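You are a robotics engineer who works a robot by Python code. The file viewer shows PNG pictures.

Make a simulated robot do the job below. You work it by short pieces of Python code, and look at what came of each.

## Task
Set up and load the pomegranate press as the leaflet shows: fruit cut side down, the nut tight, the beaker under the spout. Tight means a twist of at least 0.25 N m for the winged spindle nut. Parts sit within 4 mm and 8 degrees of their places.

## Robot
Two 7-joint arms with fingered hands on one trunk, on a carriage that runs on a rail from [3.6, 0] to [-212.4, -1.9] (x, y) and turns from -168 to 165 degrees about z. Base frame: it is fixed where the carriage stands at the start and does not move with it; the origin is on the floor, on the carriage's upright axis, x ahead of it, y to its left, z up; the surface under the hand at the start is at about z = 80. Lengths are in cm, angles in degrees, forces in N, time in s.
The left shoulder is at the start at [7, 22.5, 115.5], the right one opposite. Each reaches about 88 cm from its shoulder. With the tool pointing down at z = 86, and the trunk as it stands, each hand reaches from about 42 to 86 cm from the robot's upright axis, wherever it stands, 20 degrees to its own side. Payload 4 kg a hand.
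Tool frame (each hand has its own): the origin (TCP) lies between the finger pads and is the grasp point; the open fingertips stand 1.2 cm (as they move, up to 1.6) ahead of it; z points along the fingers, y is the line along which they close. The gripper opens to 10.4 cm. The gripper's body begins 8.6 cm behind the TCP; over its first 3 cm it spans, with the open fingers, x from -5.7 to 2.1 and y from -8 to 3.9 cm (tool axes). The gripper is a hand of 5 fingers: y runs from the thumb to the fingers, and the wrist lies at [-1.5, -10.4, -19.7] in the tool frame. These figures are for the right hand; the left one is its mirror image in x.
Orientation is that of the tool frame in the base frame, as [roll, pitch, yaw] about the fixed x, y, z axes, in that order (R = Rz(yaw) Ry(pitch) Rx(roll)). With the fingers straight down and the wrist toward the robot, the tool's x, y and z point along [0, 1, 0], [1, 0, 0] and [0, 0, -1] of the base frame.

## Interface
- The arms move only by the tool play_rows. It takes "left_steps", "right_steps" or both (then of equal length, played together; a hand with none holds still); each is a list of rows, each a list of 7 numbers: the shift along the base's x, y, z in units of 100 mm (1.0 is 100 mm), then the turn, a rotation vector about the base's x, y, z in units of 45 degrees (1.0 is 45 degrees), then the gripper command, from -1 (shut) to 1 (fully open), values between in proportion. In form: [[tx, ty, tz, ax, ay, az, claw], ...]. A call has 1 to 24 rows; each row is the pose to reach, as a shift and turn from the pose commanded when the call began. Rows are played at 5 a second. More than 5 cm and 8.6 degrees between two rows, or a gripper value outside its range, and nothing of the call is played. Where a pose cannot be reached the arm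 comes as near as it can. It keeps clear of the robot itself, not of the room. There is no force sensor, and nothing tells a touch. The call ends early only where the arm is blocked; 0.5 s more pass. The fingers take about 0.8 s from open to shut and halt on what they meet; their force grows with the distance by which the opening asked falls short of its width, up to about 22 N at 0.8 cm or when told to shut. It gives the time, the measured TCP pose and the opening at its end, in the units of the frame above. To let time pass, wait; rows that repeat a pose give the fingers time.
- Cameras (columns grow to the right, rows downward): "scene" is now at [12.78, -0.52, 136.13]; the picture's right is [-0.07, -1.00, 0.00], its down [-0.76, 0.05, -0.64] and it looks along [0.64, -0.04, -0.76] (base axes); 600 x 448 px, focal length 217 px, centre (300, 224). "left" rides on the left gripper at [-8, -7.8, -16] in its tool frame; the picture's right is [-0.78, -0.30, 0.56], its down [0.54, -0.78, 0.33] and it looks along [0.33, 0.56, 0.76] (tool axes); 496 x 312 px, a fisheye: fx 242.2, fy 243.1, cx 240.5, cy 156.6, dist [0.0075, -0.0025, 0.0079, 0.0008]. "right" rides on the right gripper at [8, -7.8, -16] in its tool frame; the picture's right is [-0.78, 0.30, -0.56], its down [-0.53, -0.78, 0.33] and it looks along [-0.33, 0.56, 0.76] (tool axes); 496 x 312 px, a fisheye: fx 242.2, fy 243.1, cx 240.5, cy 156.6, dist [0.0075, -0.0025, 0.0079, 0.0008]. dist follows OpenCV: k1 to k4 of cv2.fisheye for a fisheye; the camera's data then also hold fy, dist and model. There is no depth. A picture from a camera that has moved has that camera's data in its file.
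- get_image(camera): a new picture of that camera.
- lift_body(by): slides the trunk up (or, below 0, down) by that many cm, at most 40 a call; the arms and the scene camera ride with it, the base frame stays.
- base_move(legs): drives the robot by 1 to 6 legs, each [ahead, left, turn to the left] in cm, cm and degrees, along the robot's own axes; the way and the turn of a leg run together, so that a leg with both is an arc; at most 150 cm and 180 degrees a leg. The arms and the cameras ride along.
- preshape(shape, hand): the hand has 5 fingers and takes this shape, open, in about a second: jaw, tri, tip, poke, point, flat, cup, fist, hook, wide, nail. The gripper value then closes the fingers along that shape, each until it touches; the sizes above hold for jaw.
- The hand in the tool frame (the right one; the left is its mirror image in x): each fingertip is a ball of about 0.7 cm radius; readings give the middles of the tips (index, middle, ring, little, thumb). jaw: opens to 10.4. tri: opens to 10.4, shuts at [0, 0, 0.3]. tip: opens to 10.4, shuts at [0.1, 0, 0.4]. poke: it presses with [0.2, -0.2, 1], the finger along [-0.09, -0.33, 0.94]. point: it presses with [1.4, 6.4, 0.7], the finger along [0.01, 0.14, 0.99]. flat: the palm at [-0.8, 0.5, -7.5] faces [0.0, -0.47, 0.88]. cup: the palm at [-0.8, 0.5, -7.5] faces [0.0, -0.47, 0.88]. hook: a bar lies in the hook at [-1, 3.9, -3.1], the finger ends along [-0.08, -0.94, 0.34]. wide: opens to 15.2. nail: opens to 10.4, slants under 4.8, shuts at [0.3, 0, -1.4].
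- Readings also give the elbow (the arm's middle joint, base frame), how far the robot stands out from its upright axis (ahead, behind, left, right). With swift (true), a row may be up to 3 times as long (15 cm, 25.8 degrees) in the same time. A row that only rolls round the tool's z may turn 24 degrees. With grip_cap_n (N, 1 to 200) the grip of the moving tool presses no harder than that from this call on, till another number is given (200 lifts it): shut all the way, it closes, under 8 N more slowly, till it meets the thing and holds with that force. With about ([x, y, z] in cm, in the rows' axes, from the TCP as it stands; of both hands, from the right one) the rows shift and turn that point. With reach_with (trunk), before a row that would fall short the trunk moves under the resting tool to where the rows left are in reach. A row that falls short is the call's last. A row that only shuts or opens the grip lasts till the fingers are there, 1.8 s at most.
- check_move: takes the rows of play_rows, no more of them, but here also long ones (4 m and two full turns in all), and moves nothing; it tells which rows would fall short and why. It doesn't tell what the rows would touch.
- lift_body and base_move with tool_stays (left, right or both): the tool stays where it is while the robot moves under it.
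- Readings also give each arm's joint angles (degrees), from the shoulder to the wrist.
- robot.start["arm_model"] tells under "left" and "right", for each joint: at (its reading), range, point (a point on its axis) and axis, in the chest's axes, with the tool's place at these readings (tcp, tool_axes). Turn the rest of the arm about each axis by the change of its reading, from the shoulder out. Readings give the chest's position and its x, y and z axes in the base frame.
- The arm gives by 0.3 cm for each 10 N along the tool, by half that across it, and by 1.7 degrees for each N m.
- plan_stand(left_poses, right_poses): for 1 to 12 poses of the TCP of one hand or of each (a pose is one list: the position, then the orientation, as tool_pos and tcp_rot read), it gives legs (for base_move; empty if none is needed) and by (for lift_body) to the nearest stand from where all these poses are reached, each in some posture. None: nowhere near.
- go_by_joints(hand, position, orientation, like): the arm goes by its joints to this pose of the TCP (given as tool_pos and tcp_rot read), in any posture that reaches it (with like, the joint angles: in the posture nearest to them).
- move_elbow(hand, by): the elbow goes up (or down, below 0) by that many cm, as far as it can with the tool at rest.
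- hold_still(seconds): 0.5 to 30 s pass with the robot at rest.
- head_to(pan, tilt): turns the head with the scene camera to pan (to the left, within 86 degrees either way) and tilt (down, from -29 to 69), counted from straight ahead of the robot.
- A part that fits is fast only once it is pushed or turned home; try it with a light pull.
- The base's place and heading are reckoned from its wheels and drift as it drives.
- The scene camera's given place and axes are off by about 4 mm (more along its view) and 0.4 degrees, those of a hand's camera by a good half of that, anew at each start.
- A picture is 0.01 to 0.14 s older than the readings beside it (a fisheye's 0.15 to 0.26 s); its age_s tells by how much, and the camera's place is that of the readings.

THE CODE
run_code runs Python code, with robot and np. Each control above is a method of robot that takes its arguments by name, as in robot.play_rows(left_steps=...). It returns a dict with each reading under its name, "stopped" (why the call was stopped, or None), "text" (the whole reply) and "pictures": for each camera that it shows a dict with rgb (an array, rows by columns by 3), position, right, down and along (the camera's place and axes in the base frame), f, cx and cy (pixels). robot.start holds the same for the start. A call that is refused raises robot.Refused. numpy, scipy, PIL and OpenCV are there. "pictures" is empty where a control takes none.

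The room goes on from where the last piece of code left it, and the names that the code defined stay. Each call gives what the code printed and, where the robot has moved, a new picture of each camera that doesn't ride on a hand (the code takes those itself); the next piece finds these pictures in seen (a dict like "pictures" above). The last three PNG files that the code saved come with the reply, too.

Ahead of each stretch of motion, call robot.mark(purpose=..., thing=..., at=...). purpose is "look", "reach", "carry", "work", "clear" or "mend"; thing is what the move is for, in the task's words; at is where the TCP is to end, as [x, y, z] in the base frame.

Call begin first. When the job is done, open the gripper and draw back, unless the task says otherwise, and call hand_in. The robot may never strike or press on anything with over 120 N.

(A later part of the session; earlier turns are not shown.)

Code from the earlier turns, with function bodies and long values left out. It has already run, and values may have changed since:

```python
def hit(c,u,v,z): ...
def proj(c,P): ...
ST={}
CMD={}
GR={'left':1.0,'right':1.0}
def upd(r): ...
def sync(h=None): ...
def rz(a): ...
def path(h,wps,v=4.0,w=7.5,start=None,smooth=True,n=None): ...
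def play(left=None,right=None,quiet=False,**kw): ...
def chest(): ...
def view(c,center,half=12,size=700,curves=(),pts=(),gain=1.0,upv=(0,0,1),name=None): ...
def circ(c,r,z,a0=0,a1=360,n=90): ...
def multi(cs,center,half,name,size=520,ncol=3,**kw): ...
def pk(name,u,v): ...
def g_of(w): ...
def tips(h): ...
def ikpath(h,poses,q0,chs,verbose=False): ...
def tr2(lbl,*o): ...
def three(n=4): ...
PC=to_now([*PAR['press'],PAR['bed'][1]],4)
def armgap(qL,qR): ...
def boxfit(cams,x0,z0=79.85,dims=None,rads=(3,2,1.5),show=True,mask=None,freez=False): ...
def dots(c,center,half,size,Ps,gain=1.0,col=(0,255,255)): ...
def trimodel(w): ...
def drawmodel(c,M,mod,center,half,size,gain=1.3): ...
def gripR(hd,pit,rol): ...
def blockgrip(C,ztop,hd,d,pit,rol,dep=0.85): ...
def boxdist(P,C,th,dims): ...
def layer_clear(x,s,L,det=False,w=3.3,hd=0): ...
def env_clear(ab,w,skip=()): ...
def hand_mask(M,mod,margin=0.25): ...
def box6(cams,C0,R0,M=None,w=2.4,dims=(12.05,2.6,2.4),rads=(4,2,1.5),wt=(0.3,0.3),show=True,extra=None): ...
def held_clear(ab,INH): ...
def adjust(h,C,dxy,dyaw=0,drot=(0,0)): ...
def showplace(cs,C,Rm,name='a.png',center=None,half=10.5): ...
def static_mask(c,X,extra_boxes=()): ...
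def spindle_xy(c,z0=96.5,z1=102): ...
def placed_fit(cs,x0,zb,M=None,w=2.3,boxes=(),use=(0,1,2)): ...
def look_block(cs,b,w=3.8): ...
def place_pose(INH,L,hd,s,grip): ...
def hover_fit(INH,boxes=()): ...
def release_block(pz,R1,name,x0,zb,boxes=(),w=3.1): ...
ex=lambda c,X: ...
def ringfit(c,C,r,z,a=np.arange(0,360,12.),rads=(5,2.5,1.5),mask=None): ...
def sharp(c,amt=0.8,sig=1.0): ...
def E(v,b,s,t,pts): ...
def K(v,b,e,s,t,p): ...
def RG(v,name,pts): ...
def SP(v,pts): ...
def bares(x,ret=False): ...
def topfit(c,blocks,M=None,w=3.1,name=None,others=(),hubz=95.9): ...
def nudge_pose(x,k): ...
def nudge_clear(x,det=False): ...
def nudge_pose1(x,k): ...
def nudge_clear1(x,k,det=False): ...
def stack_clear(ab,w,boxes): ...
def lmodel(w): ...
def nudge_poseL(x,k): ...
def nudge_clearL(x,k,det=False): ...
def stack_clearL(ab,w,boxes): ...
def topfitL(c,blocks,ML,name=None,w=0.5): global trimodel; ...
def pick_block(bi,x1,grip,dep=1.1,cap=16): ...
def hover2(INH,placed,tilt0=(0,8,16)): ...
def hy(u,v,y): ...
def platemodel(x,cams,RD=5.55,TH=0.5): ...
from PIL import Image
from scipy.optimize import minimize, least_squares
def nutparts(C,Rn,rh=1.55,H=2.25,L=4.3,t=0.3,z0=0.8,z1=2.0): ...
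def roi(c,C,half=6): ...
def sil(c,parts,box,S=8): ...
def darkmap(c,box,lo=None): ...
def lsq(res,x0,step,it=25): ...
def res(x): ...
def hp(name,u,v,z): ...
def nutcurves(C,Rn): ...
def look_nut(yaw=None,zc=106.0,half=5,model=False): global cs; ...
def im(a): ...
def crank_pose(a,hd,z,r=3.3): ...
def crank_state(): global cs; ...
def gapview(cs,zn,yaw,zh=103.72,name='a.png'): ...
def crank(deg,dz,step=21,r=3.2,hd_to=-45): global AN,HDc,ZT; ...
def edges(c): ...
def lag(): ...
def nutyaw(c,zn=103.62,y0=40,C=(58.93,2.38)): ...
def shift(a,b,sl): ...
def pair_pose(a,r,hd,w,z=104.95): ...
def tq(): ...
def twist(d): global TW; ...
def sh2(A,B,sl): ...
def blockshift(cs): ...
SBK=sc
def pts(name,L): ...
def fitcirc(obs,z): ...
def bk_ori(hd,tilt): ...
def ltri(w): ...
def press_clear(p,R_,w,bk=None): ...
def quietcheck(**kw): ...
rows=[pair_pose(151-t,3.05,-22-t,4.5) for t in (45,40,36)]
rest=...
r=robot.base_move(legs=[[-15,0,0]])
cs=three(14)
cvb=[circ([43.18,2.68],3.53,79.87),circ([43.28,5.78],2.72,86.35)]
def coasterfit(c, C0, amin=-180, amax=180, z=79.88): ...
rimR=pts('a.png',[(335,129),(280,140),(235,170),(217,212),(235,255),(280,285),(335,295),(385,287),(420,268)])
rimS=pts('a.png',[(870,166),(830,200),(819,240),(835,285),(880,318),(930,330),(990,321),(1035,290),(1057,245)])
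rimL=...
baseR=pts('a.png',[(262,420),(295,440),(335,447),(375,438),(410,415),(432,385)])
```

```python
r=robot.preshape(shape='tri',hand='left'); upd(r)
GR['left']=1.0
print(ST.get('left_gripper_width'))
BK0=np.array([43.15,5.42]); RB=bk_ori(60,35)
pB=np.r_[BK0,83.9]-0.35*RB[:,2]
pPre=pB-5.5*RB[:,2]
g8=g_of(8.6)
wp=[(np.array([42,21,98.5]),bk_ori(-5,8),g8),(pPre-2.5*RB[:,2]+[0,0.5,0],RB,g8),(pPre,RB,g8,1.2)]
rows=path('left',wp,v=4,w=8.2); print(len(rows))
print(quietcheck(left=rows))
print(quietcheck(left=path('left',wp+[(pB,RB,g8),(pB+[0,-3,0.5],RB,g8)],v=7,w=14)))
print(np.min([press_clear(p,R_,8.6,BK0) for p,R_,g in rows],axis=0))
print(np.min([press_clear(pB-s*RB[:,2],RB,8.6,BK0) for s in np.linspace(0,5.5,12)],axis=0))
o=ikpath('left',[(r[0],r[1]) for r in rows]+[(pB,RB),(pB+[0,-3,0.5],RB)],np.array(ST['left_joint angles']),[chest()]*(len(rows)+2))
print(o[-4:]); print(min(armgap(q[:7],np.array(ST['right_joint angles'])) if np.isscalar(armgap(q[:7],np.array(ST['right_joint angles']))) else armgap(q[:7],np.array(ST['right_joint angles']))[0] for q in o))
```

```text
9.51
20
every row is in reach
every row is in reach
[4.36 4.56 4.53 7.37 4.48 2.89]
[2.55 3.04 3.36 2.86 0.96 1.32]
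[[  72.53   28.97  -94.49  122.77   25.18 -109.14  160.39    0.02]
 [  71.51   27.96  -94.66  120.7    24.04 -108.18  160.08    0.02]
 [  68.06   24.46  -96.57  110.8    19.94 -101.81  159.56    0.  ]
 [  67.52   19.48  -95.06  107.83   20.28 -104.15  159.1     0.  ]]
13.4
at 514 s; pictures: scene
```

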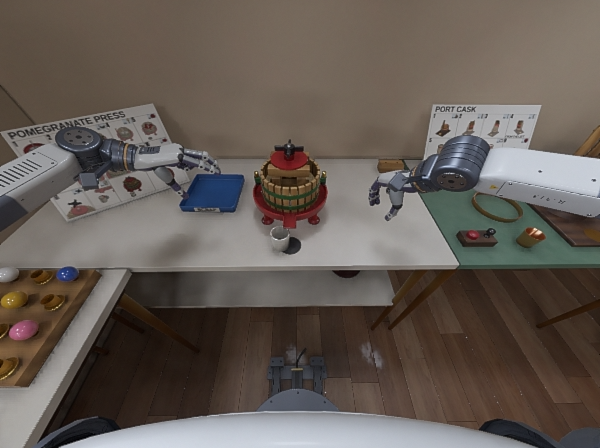

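```python
robot.mark(purpose='reach',thing='beaker',at=[float(v) for v in np.round(pB,1)])
play(left=rows,grip_cap_n=200)
cs=three(10); csO=cs
cvb=[circ(BK0,2.72,86.35),circ(BK0,2.65,79.9),circ(BK0+[0,-2.97],3.53,79.87)]
multi(cs,np.array([42.5,5,85.0]),9,'a.png',size=660,ncol=3,gain=1.3,curves=cvb)
print(tips('left'))
```

```text
TEXT: ["left joints allow a turn about the tool's z of: [140.0, -20.0]"]
left t 519.3 pos [40.13  7.27 88.73] err [-0.11  0.17  0.04] rot err 0.1 w 8.63 J [74.1, 28.1, -96.9, 121.1, 26.1, -107.3, 162.0] elb [24.8, 36.4, 107.33]
[[43.5  11.1  88.97]
 [42.14 11.86 87.94]
 [35.27  9.27 91.88]
 [34.15  9.82 91.75]
 [37.86  2.75 88.47]]
at 519 s; pictures: scene, a.png
```

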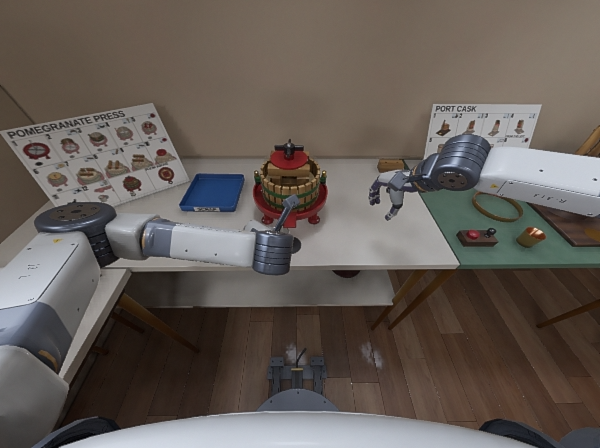

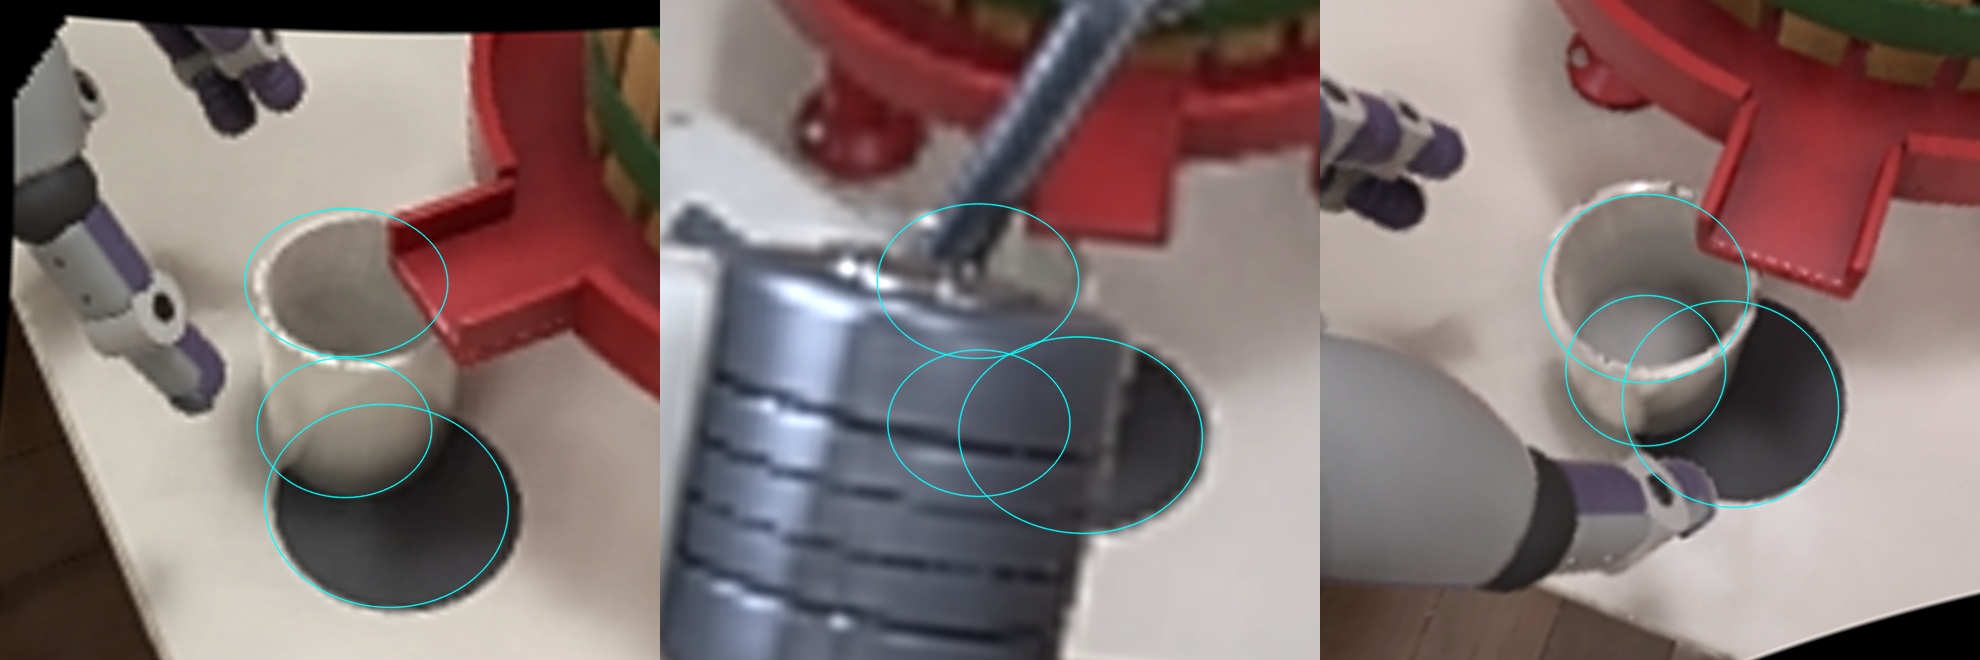

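```python
rimL=pts('a.png',[(1550,280),(1565,228),(1605,195),(1650,186),(1690,196),(1753,295),(1735,335),(1690,366),(1640,374),(1595,358),(1562,322)])
bl=fitcirc(rimL,86.35)[0]; cl=coasterfit(cs[2],np.array([43.35,2.35]),-150,10); print(bl,cl,coasterfit(cs[0],np.array([43.45,2.3]),-200,20))
BK0=0.75*bl[:2]+0.25*BK0
pB=np.r_[BK0,83.9]-0.35*RB[:,2]+np.array([0.1,-0.15,0])
print(BK0,pB)
rows=path('left',[(pB-1.0*RB[:,2],RB,g_of(8.0),1.6),(pB,RB,g_of(7.4),0.5)])
print(len(rows),np.min([press_clear(p,R_,7.4,BK0) for p,R_,g in rows],axis=0))
play(left=rows)
cs=three(6)
cvb=[circ(BK0,2.72,86.35)]
multi([cs[0],cs[2]],np.array([43,5,84.5]),8,'a.png',size=800,ncol=2,gain=1.3,curves=cvb)
T=tips('left'); print(T, np.hypot(*(T[[0,1,4],:2]-BK0).T))
```

```text
[43.43  5.32  2.7 ] (array([43.41,  2.36,  3.59]), 26, np.float64(0.008930384487560339)) (array([43.39,  2.24,  3.59]), 37, np.float64(0.008703755590367734))
[43.36  5.34] [43.29  5.29 84.19]
5 [2.22 2.71 2.87 2.86 0.78 0.8 ]
TEXT: ["left joints allow a turn about the tool's z of: [140.0, -40.0]"]
left t 520.8 pos [43.36  5.42 84.21] err [0.07 0.13 0.02] rot err 0.1 w 7.3 J [70.9, 24.0, -99.3, 110.3, 22.4, -100.6, 161.6] elb [25.48, 34.15, 105.59]
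[[46.28  8.85 84.36]
 [44.98  9.26 83.43]
 [38.46  7.56 87.37]
 [37.27  8.   87.15]
 [41.4   1.75 83.88]] [4.56 4.23 4.1 ]
at 521 s; pictures: scene, a.png
```

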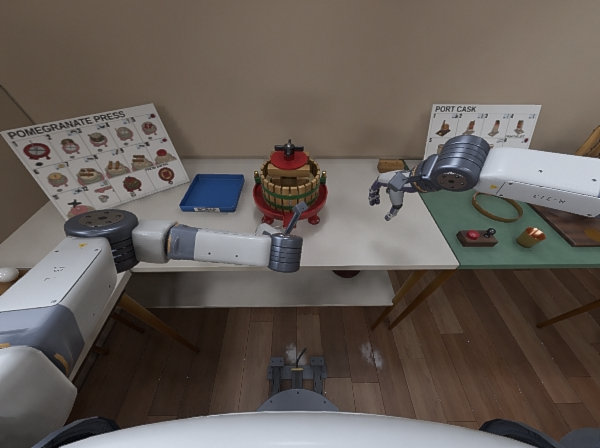

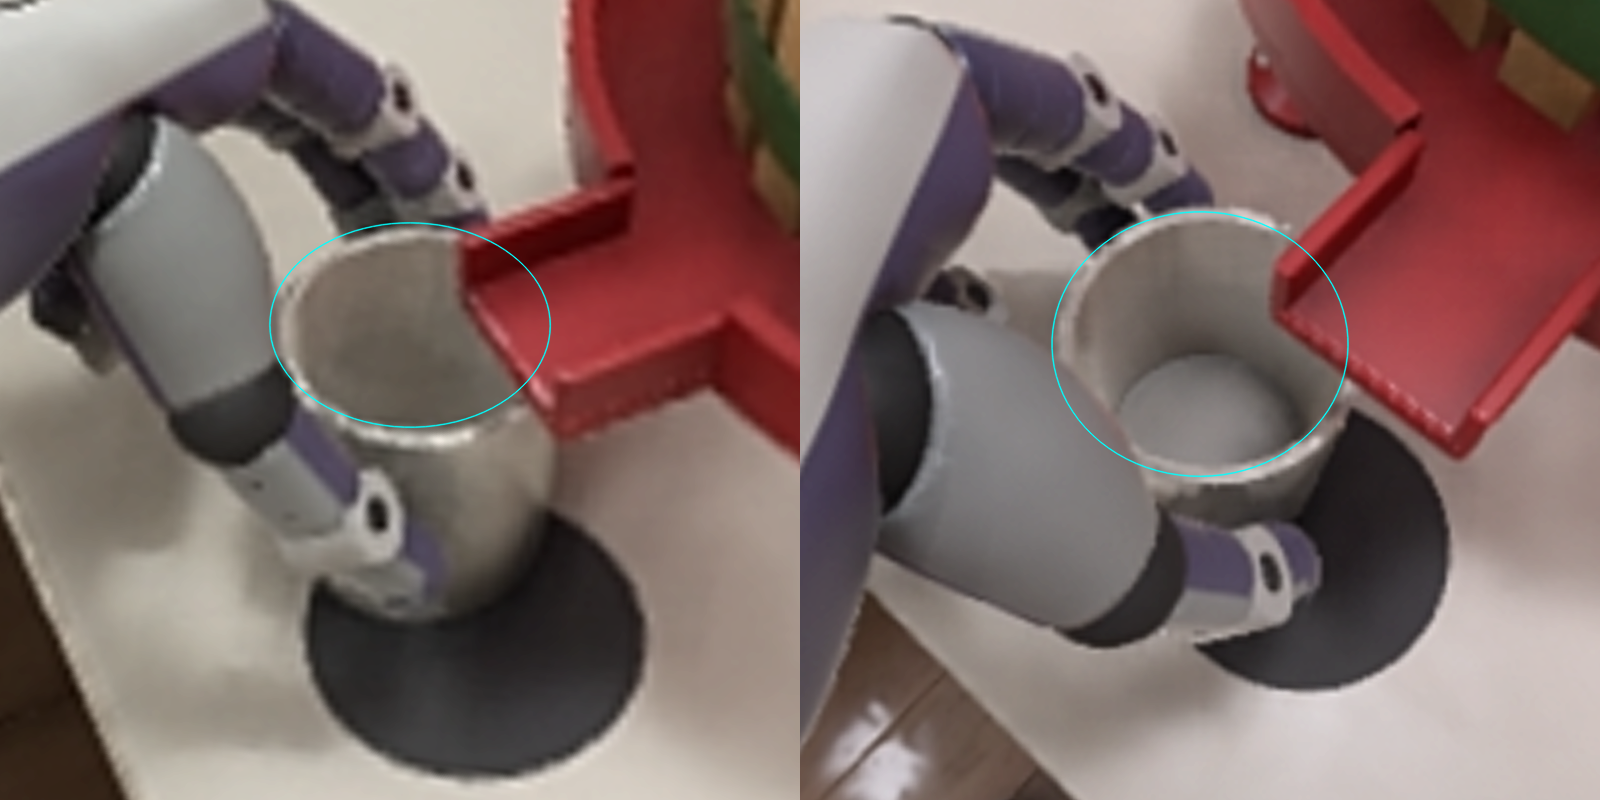

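```python
p0,_=CMD['left']
pB=p0+np.array([-0.08,-0.15,0])
play(left=[(pB,RB,g_of(6.6))]+[(pB,RB,-1)]*7,grip_cap_n=9)
cs=three(6); csP=cs
multi([cs[0],cs[2]],np.array([43,5,84.5]),8,'a.png',size=800,ncol=2,gain=1.3,curves=cvb)
T=tips('left'); print(T, np.hypot(*(T[[0,1,4],:2]-BK0).T))
```

```text
TEXT: ["left joints allow a turn about the tool's z of: [160.0, -40.0]"]
left t 523.3 pos [43.08  5.25 84.18] err [-0.13  0.11 -0.01] rot err 0.2 w 4.88 J [70.8, 23.8, -99.2, 110.3, 22.3, -100.7, 161.6] elb [25.35, 34.01, 105.61]
[[45.48  7.52 84.33]
 [44.12  8.16 83.27]
 [37.82  7.61 87.98]
 [36.72  8.09 87.85]
 [41.49  2.38 84.01]] [3.04 2.92 3.5 ]
at 523 s; pictures: scene, a.png
```

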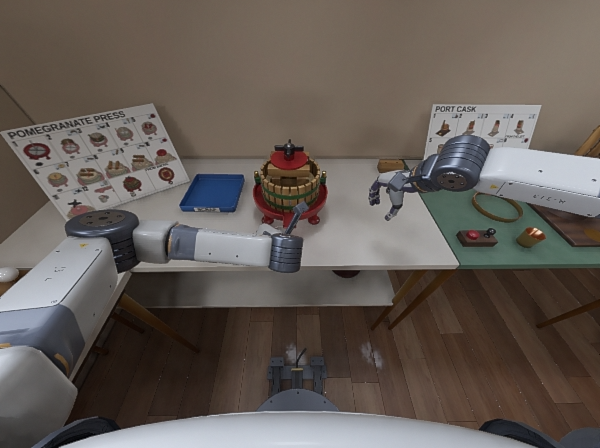

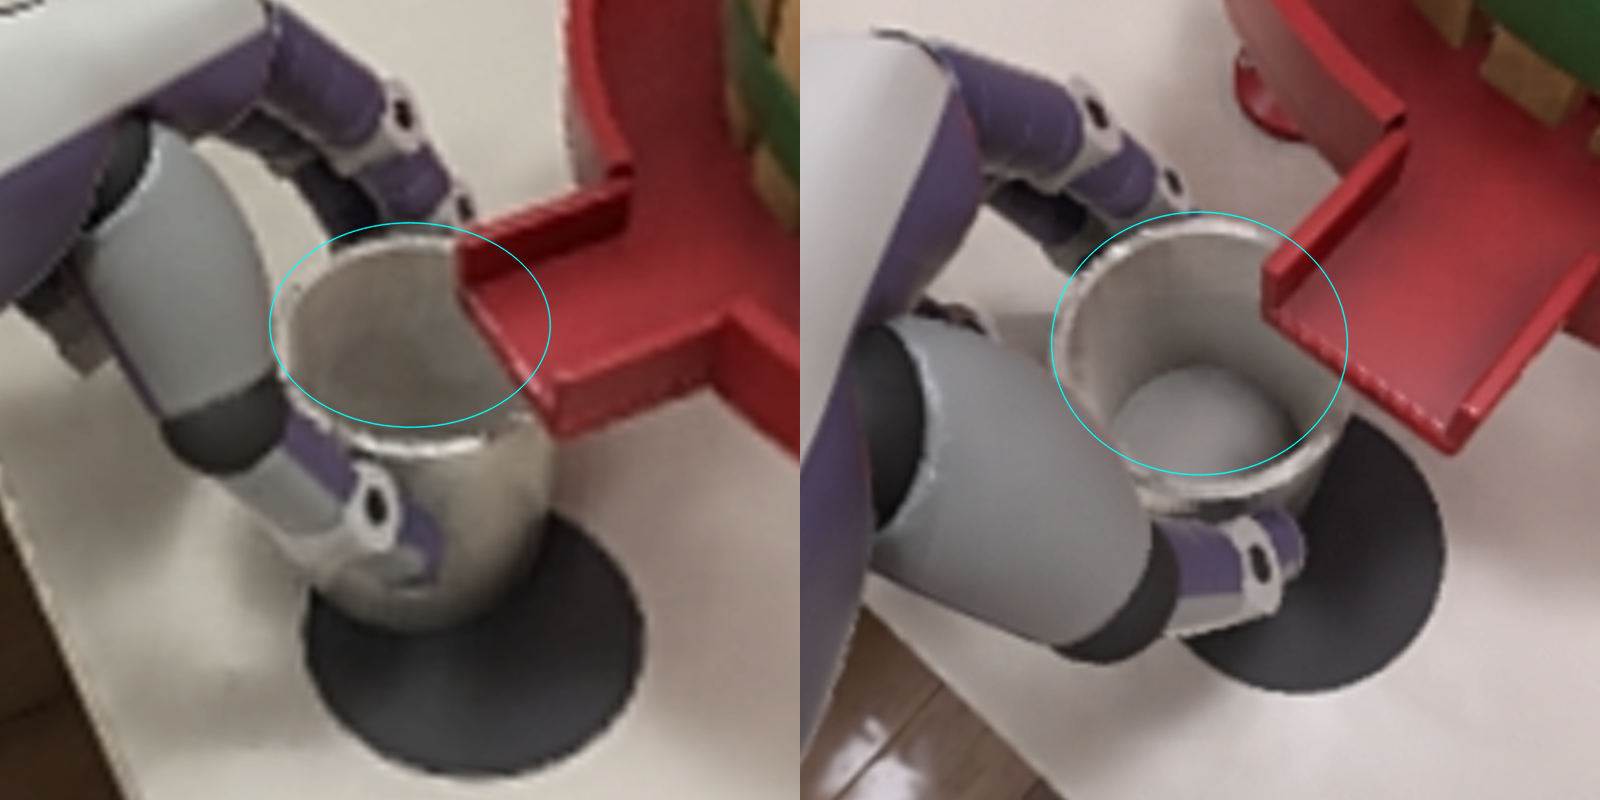

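```python
pD=pB+np.array([0.05,-2.75,0])
robot.mark(purpose='carry',thing='beaker',at=[float(v) for v in np.round(pD,1)])
rows=[(pB+[0,-0.05,0.3],RB,-1),(pB+[0.01,-0.45,0.5],RB,-1),(pB+[0.02,-1.2,0.55],RB,-1),(pB+[0.04,-2.0,0.5],RB,-1),(pB+[0.05,-2.55,0.35],RB,-1),(pD+[0,0,0.18],RB,-1)]
play(left=rows,grip_cap_n=9)
cs=three(10); csQ=cs
cR=coasterfit(csP[0],np.array([43.4,2.25]),-200,20)[0]; cL=coasterfit(csP[2],np.array([43.4,2.35]),-150,10)[0]; print(cR,cL)
def cvs(c0,dz=0): return [circ(c0[:2],2.72,86.35+dz),circ(c0[:2],2.62,80.0+dz),circ(c0[:2],3.58,79.88)]
a=im(view(cs[0],np.array([43.4,2.3,83]),6.5,900,curves=cvs(cR,0.18),gain=1.3)); b=im(view(cs[2],np.array([43.4,2.3,83]),6.5,900,curves=cvs(cL,0.18),gain=1.3))
Image.fromarray(np.hstack([a,b])).save('a.png')
```

```text
TEXT: ["left joints allow a turn about the tool's z of: [150.0, -30.0]"]
left t 524.9 pos [43.04  2.47 84.31] err [-0.22  0.08 -0.06] rot err 0.1 w 4.89 J [70.9, 19.1, -98.8, 107.3, 23.4, -102.4, 162.2] elb [26.03, 31.1, 105.19]
[43.39  2.23  3.59] [43.31  2.31  3.57]
at 525 s; pictures: scene, a.png
```

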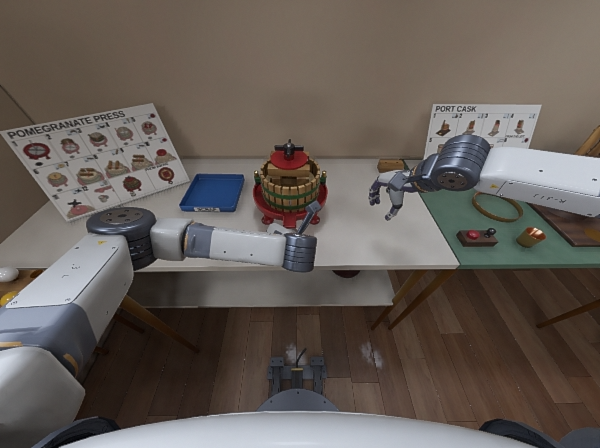

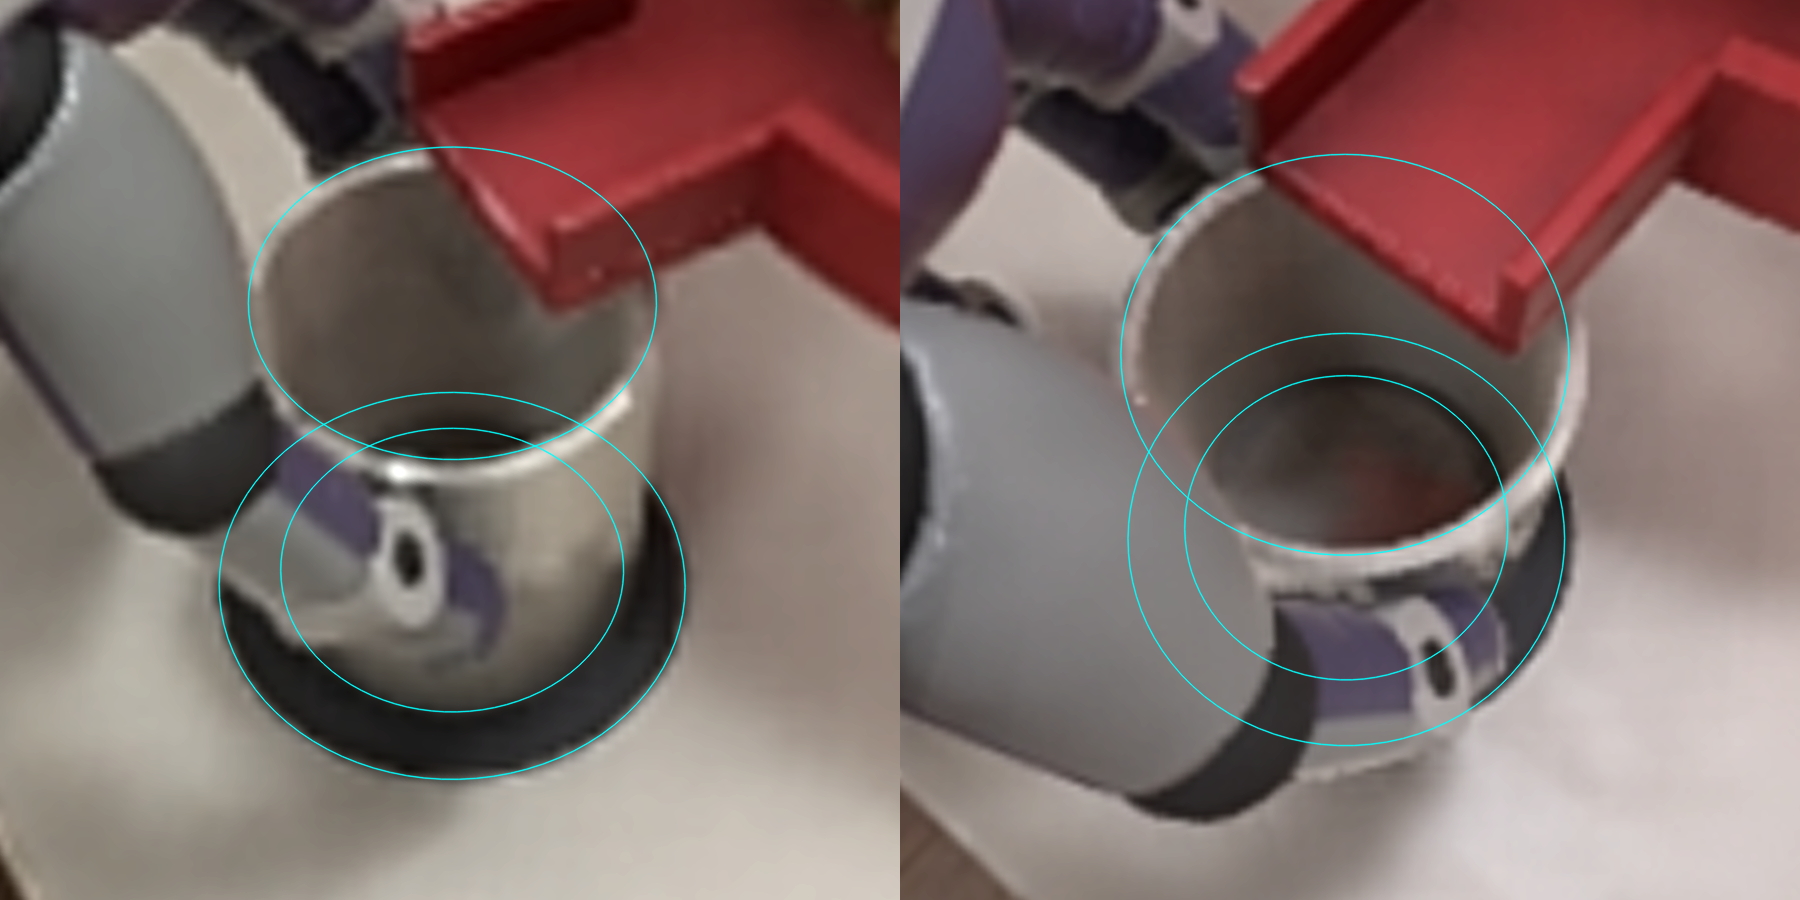

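```python
pD2=pD+np.array([0.03,0.04,-0.06])
play(left=[(pD+[0.02,0.02,0.04],RB,-1),(pD2,RB,-1)],grip_cap_n=9)
robot.mark(purpose='clear',thing='beaker',at=[38,22,97])
g74=g_of(7.4)
play(left=[(pD2,RB,g74)]*2,grip_cap_n=3)
cs=three(8)
T=tips('left'); print(T, np.hypot(*(T[[0,1,4],:2]-cL[:2]).T))
a=im(view(cs[0],np.array([43.4,2.3,83]),6.5,900,curves=cvs(cR),gain=1.3)); b=im(view(cs[2],np.array([43.4,2.3,83]),6.5,900,curves=cvs(cL),gain=1.3))
Image.fromarray(np.hstack([a,b])).save('a.png')
```

```text
TEXT: ["left joints allow a turn about the tool's z of: [170.0, -40.0]"]
left t 525.7 pos [43.19  2.62 84.1 ] err [-0.1   0.19 -0.03] rot err 0.1 w 4.89 J [70.7, 19.1, -98.9, 107.1, 23.1, -102.1, 162.2] elb [26.47, 31.26, 104.57]
TEXT: ["left joints allow a turn about the tool's z of: [170.0, -40.0]"]
left t 527.2 pos [43.17  2.6  84.05] err [-0.12  0.17 -0.08] rot err 0.1 w 7.61 J [70.7, 19.1, -99.0, 107.1, 23.1, -102.1, 162.2] elb [26.14, 31.42, 105.24]
[[46.15  5.92 84.26]
 [45.02  6.62 83.27]
 [38.27  4.69 87.11]
 [36.93  5.27 87.16]
 [41.1  -1.39 83.75]] [4.59 4.64 4.31]
at 527 s; pictures: scene, a.png
```

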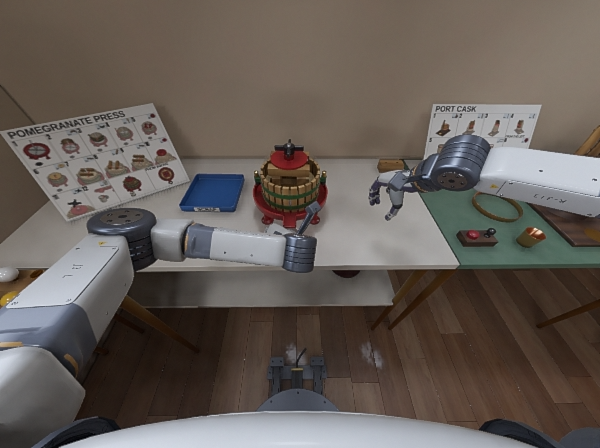

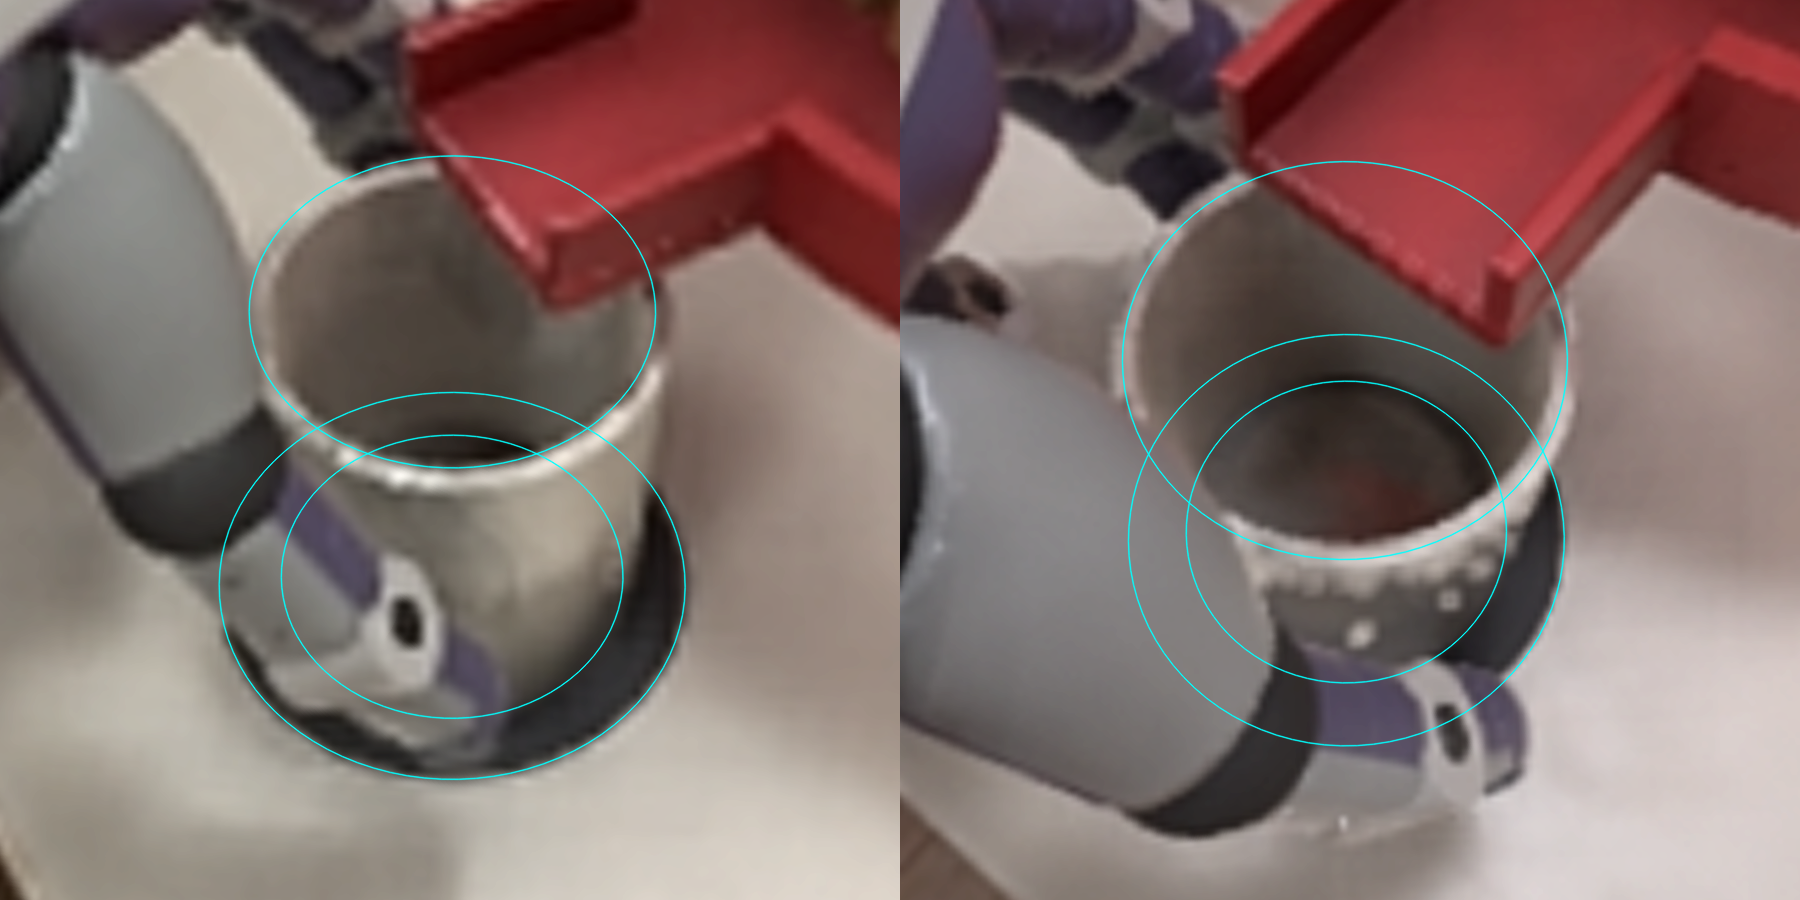

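```python
wp=[(pD2-7*RB[:,2],RB,g_of(8.0),2.0),(np.array([37,23,98.]),bk_ori(25,18),1.0,3.5)]
rows=path('left',wp,w=7)
print(len(rows),np.min([press_clear(p,R_,7.6,cL[:2]) for p,R_,g in rows],axis=0))
pr,Rr=CMD['right']; n=len(rows)
rr=[(pr+np.array([-3,-3,2.0])*(k+1)/n,Rr,min(1.0,g_of(4.5)+0.25*(k+1))) for k in range(n)]
t=quietcheck(left=rows,right=rr); print(t)
if t.startswith('every row'):
    play(left=rows,right=rr,grip_cap_n=200)
    cs=three(14); csZ=cs
    multi(cs,np.array([43.3,2.3,83.5]),7,'a.png',size=660,ncol=3,gain=1.3)
    multi(cs,np.array([55,2.3,93]),20,'b.png',size=660,ncol=3,gain=1.3)
```

```text
10 [1.4  1.86 1.78 4.33 1.75 0.84]
every row is in reach
TEXT: ["left joints allow a turn about the tool's z of: [250.0, -80.0]", "right joints allow a turn about the tool's z of: [330.0, -10.0]"]
left t 530.1 pos [36.86 23.28 98.1 ] err [-0.14  0.28  0.1 ] rot err 0.3 w 10.39 J [92.7, 70.7, -92.5, 134.6, 52.2, -74.8, 100.9] elb [8.91, 53.32, 116.57]
right t 530.1 pos [ 39.72 -25.19  99.09] err [-0.05  0.12  0.15] rot err 0.1 w 9.6 J [111.0, 67.8, -109.7, 120.4, -105.7, 54.8, -141.3] elb [8.2, -53.35, 120.57]
at 531 s; pictures: scene, a.png, b.png
```

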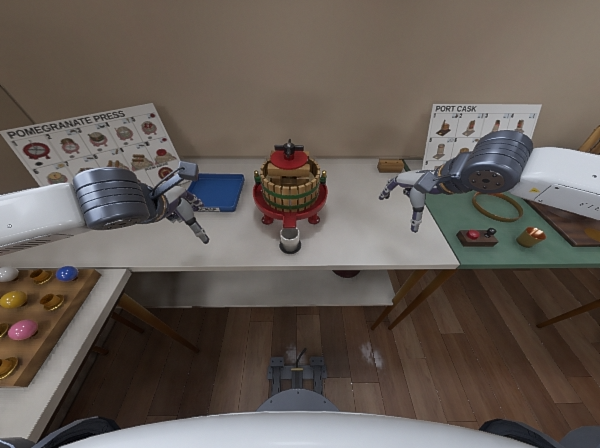

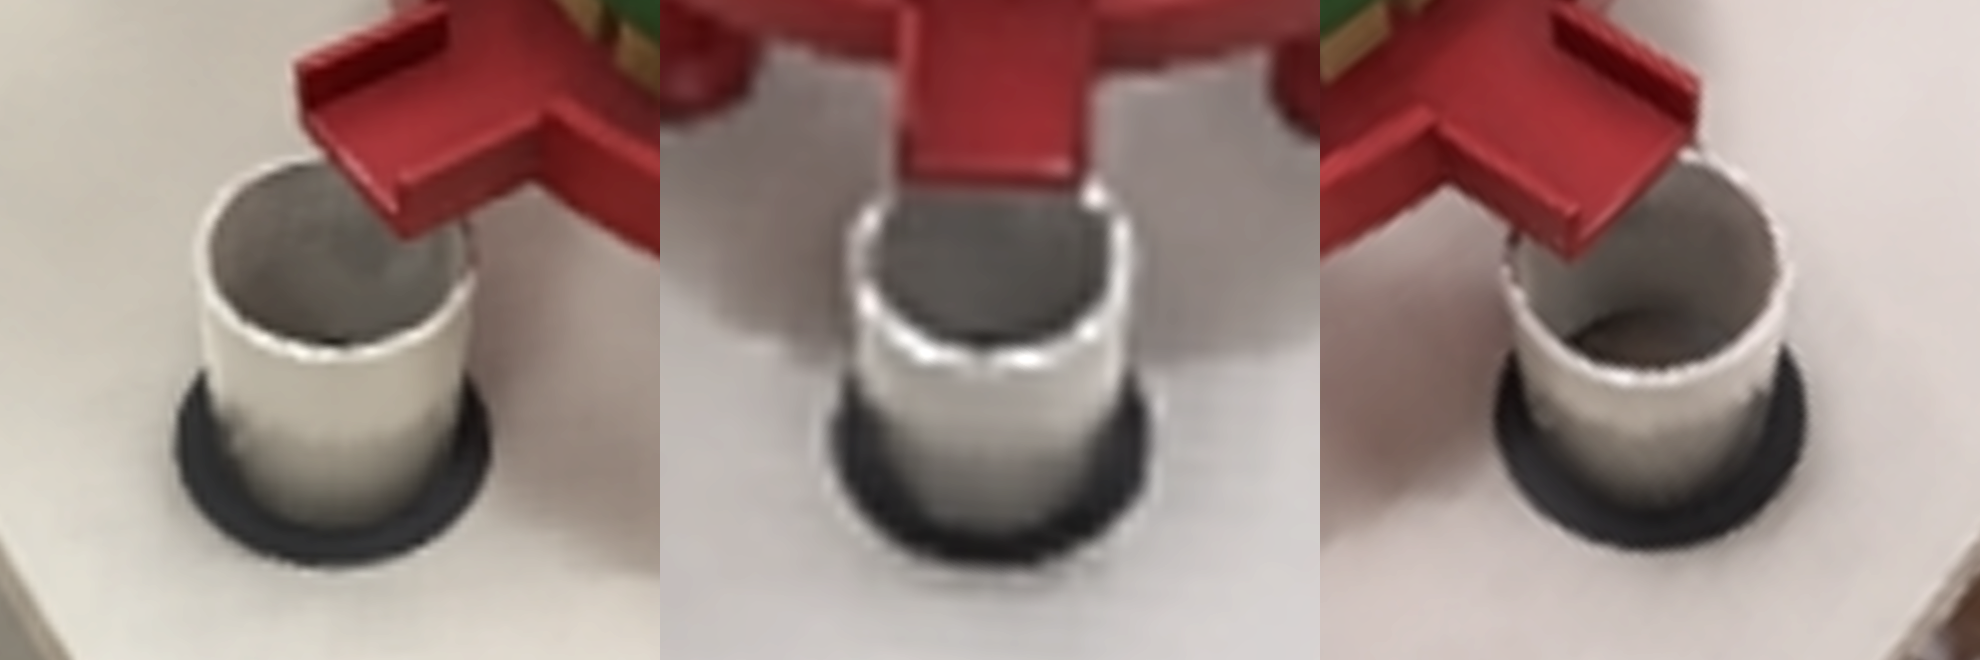

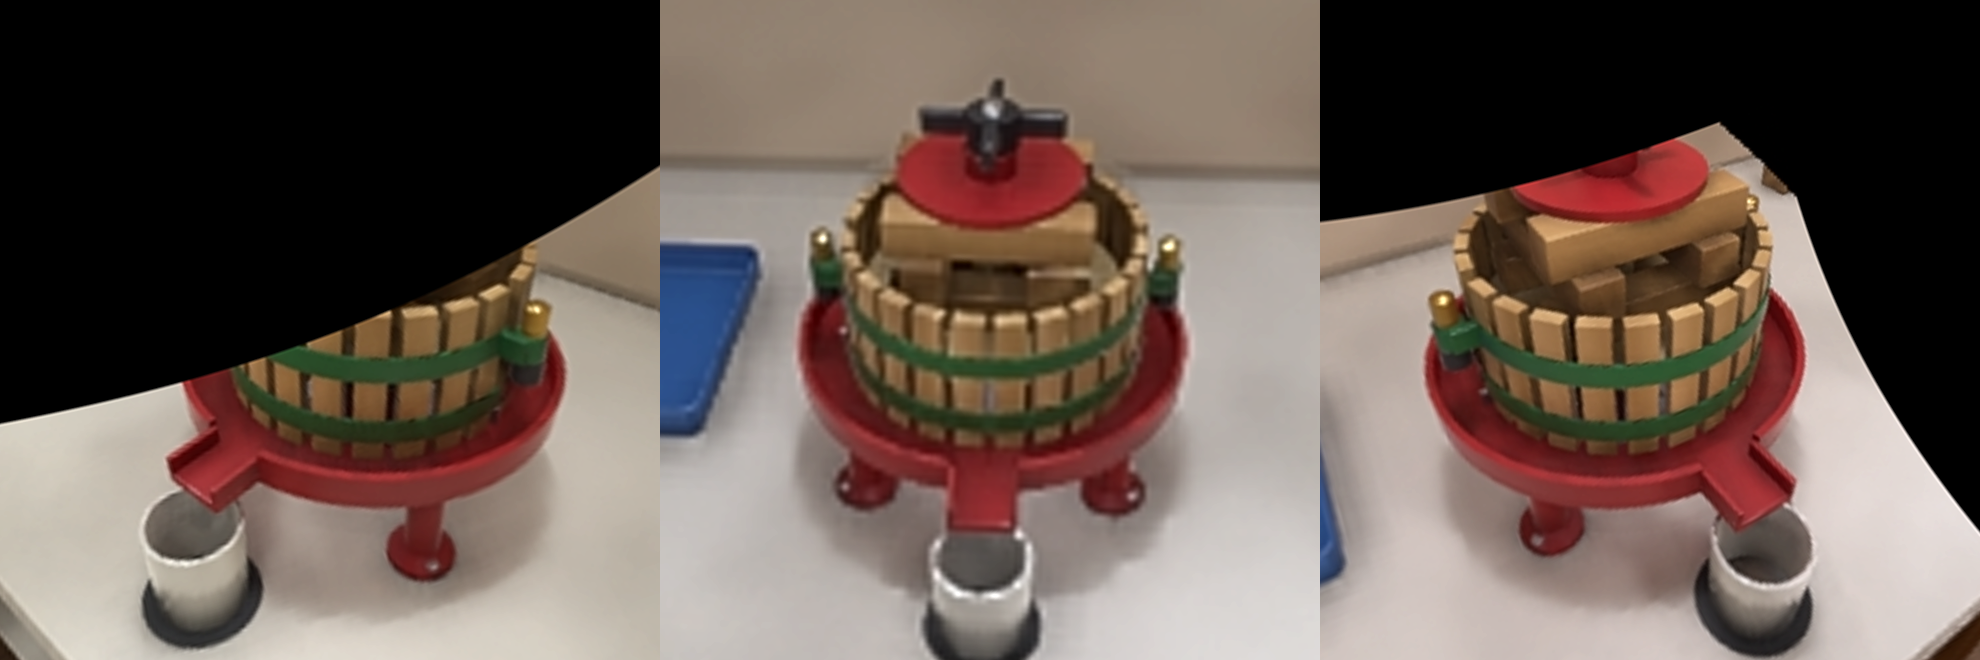

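```python
sc=csZ[1]
I=Image.fromarray(sc['rgb'])
A=I.crop((295,245,415,325)).resize((1080,720),Image.BICUBIC)
A=Image.fromarray(np.clip(np.asarray(A)*1.9,0,255).astype(np.uint8)); A.save('a.png')
s0=robot.start['pictures']['scene']
Image.fromarray(np.hstack([s0['rgb'],sc['rgb']])).resize((1800,672),Image.BICUBIC).save('b.png')
print(hit(sc,345,274,40),hit(sc,345,274,20),hit(sc,345,274,0))
```

```text
[ 54.37 -23.84  40.  ] [ 65.33 -28.76  20.  ] [ 76.29 -33.67   0.  ]
at 531 s; pictures: a.png, b.png
```

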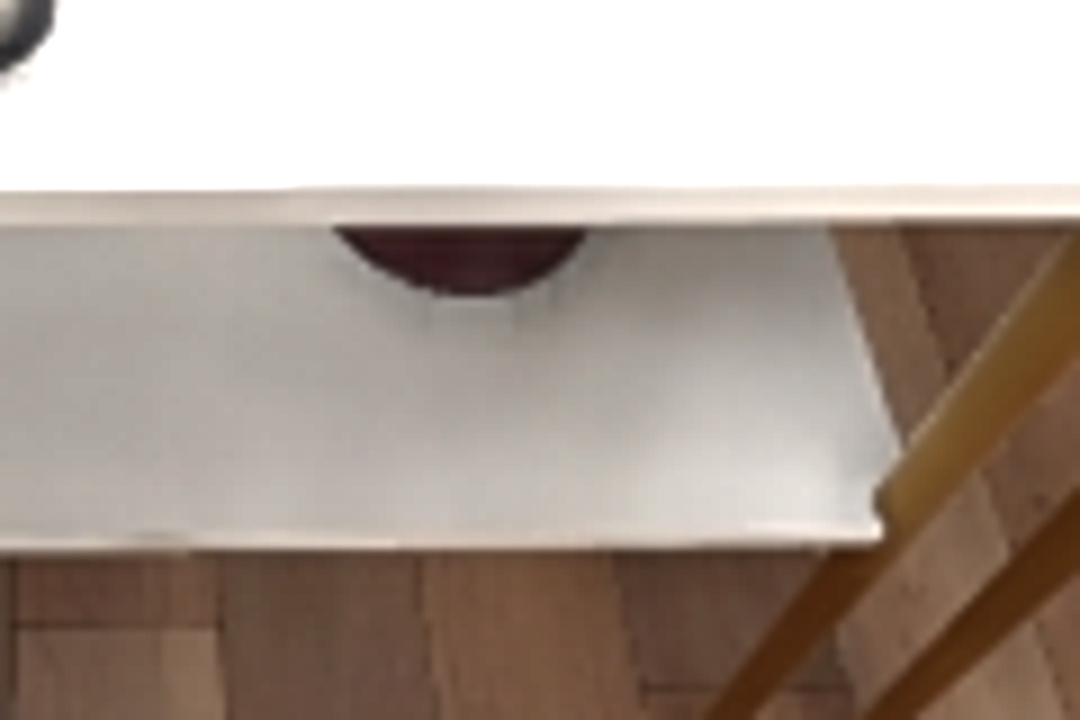

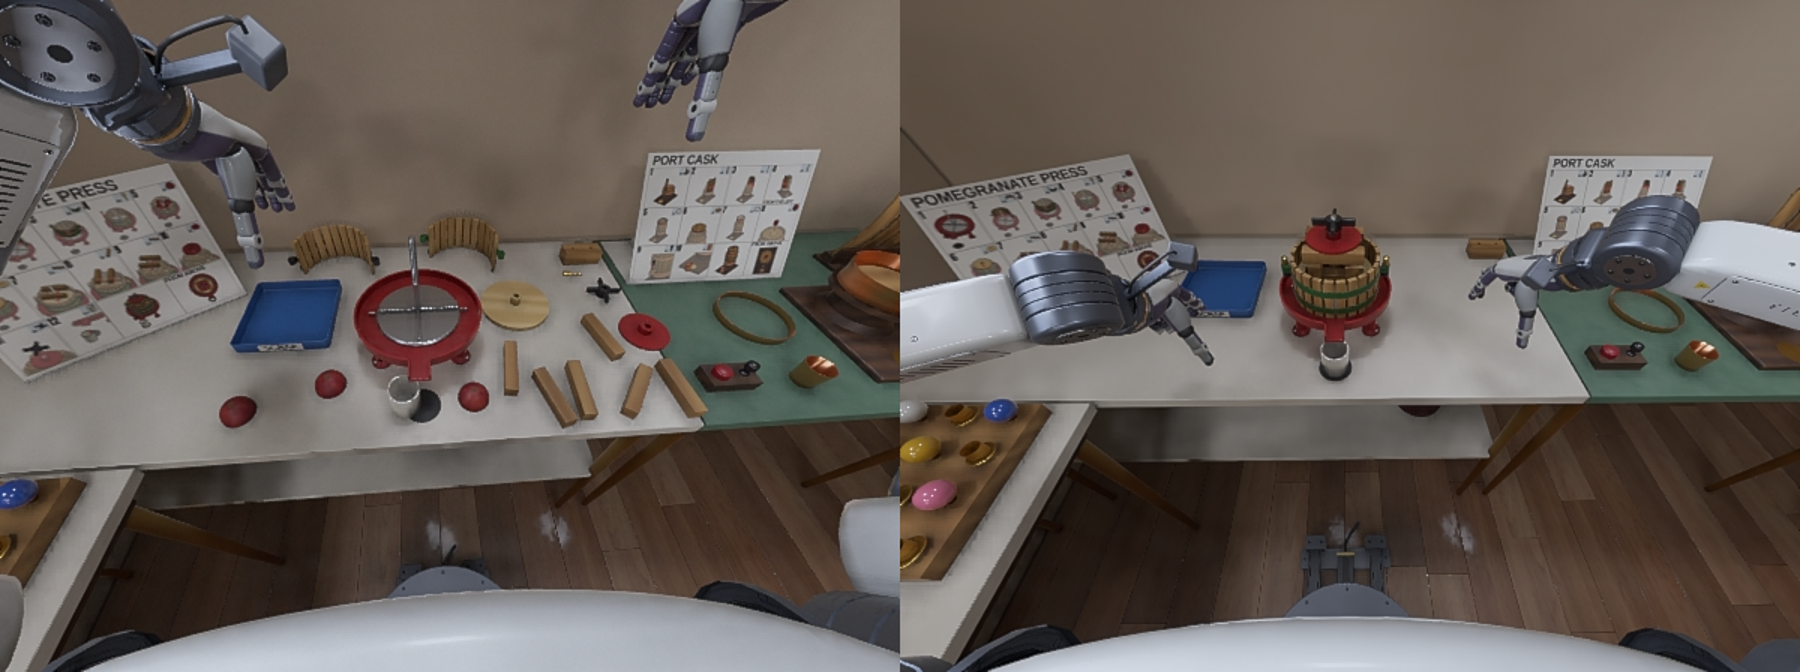

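Request:
hand_in()

```text
Handed in.
```

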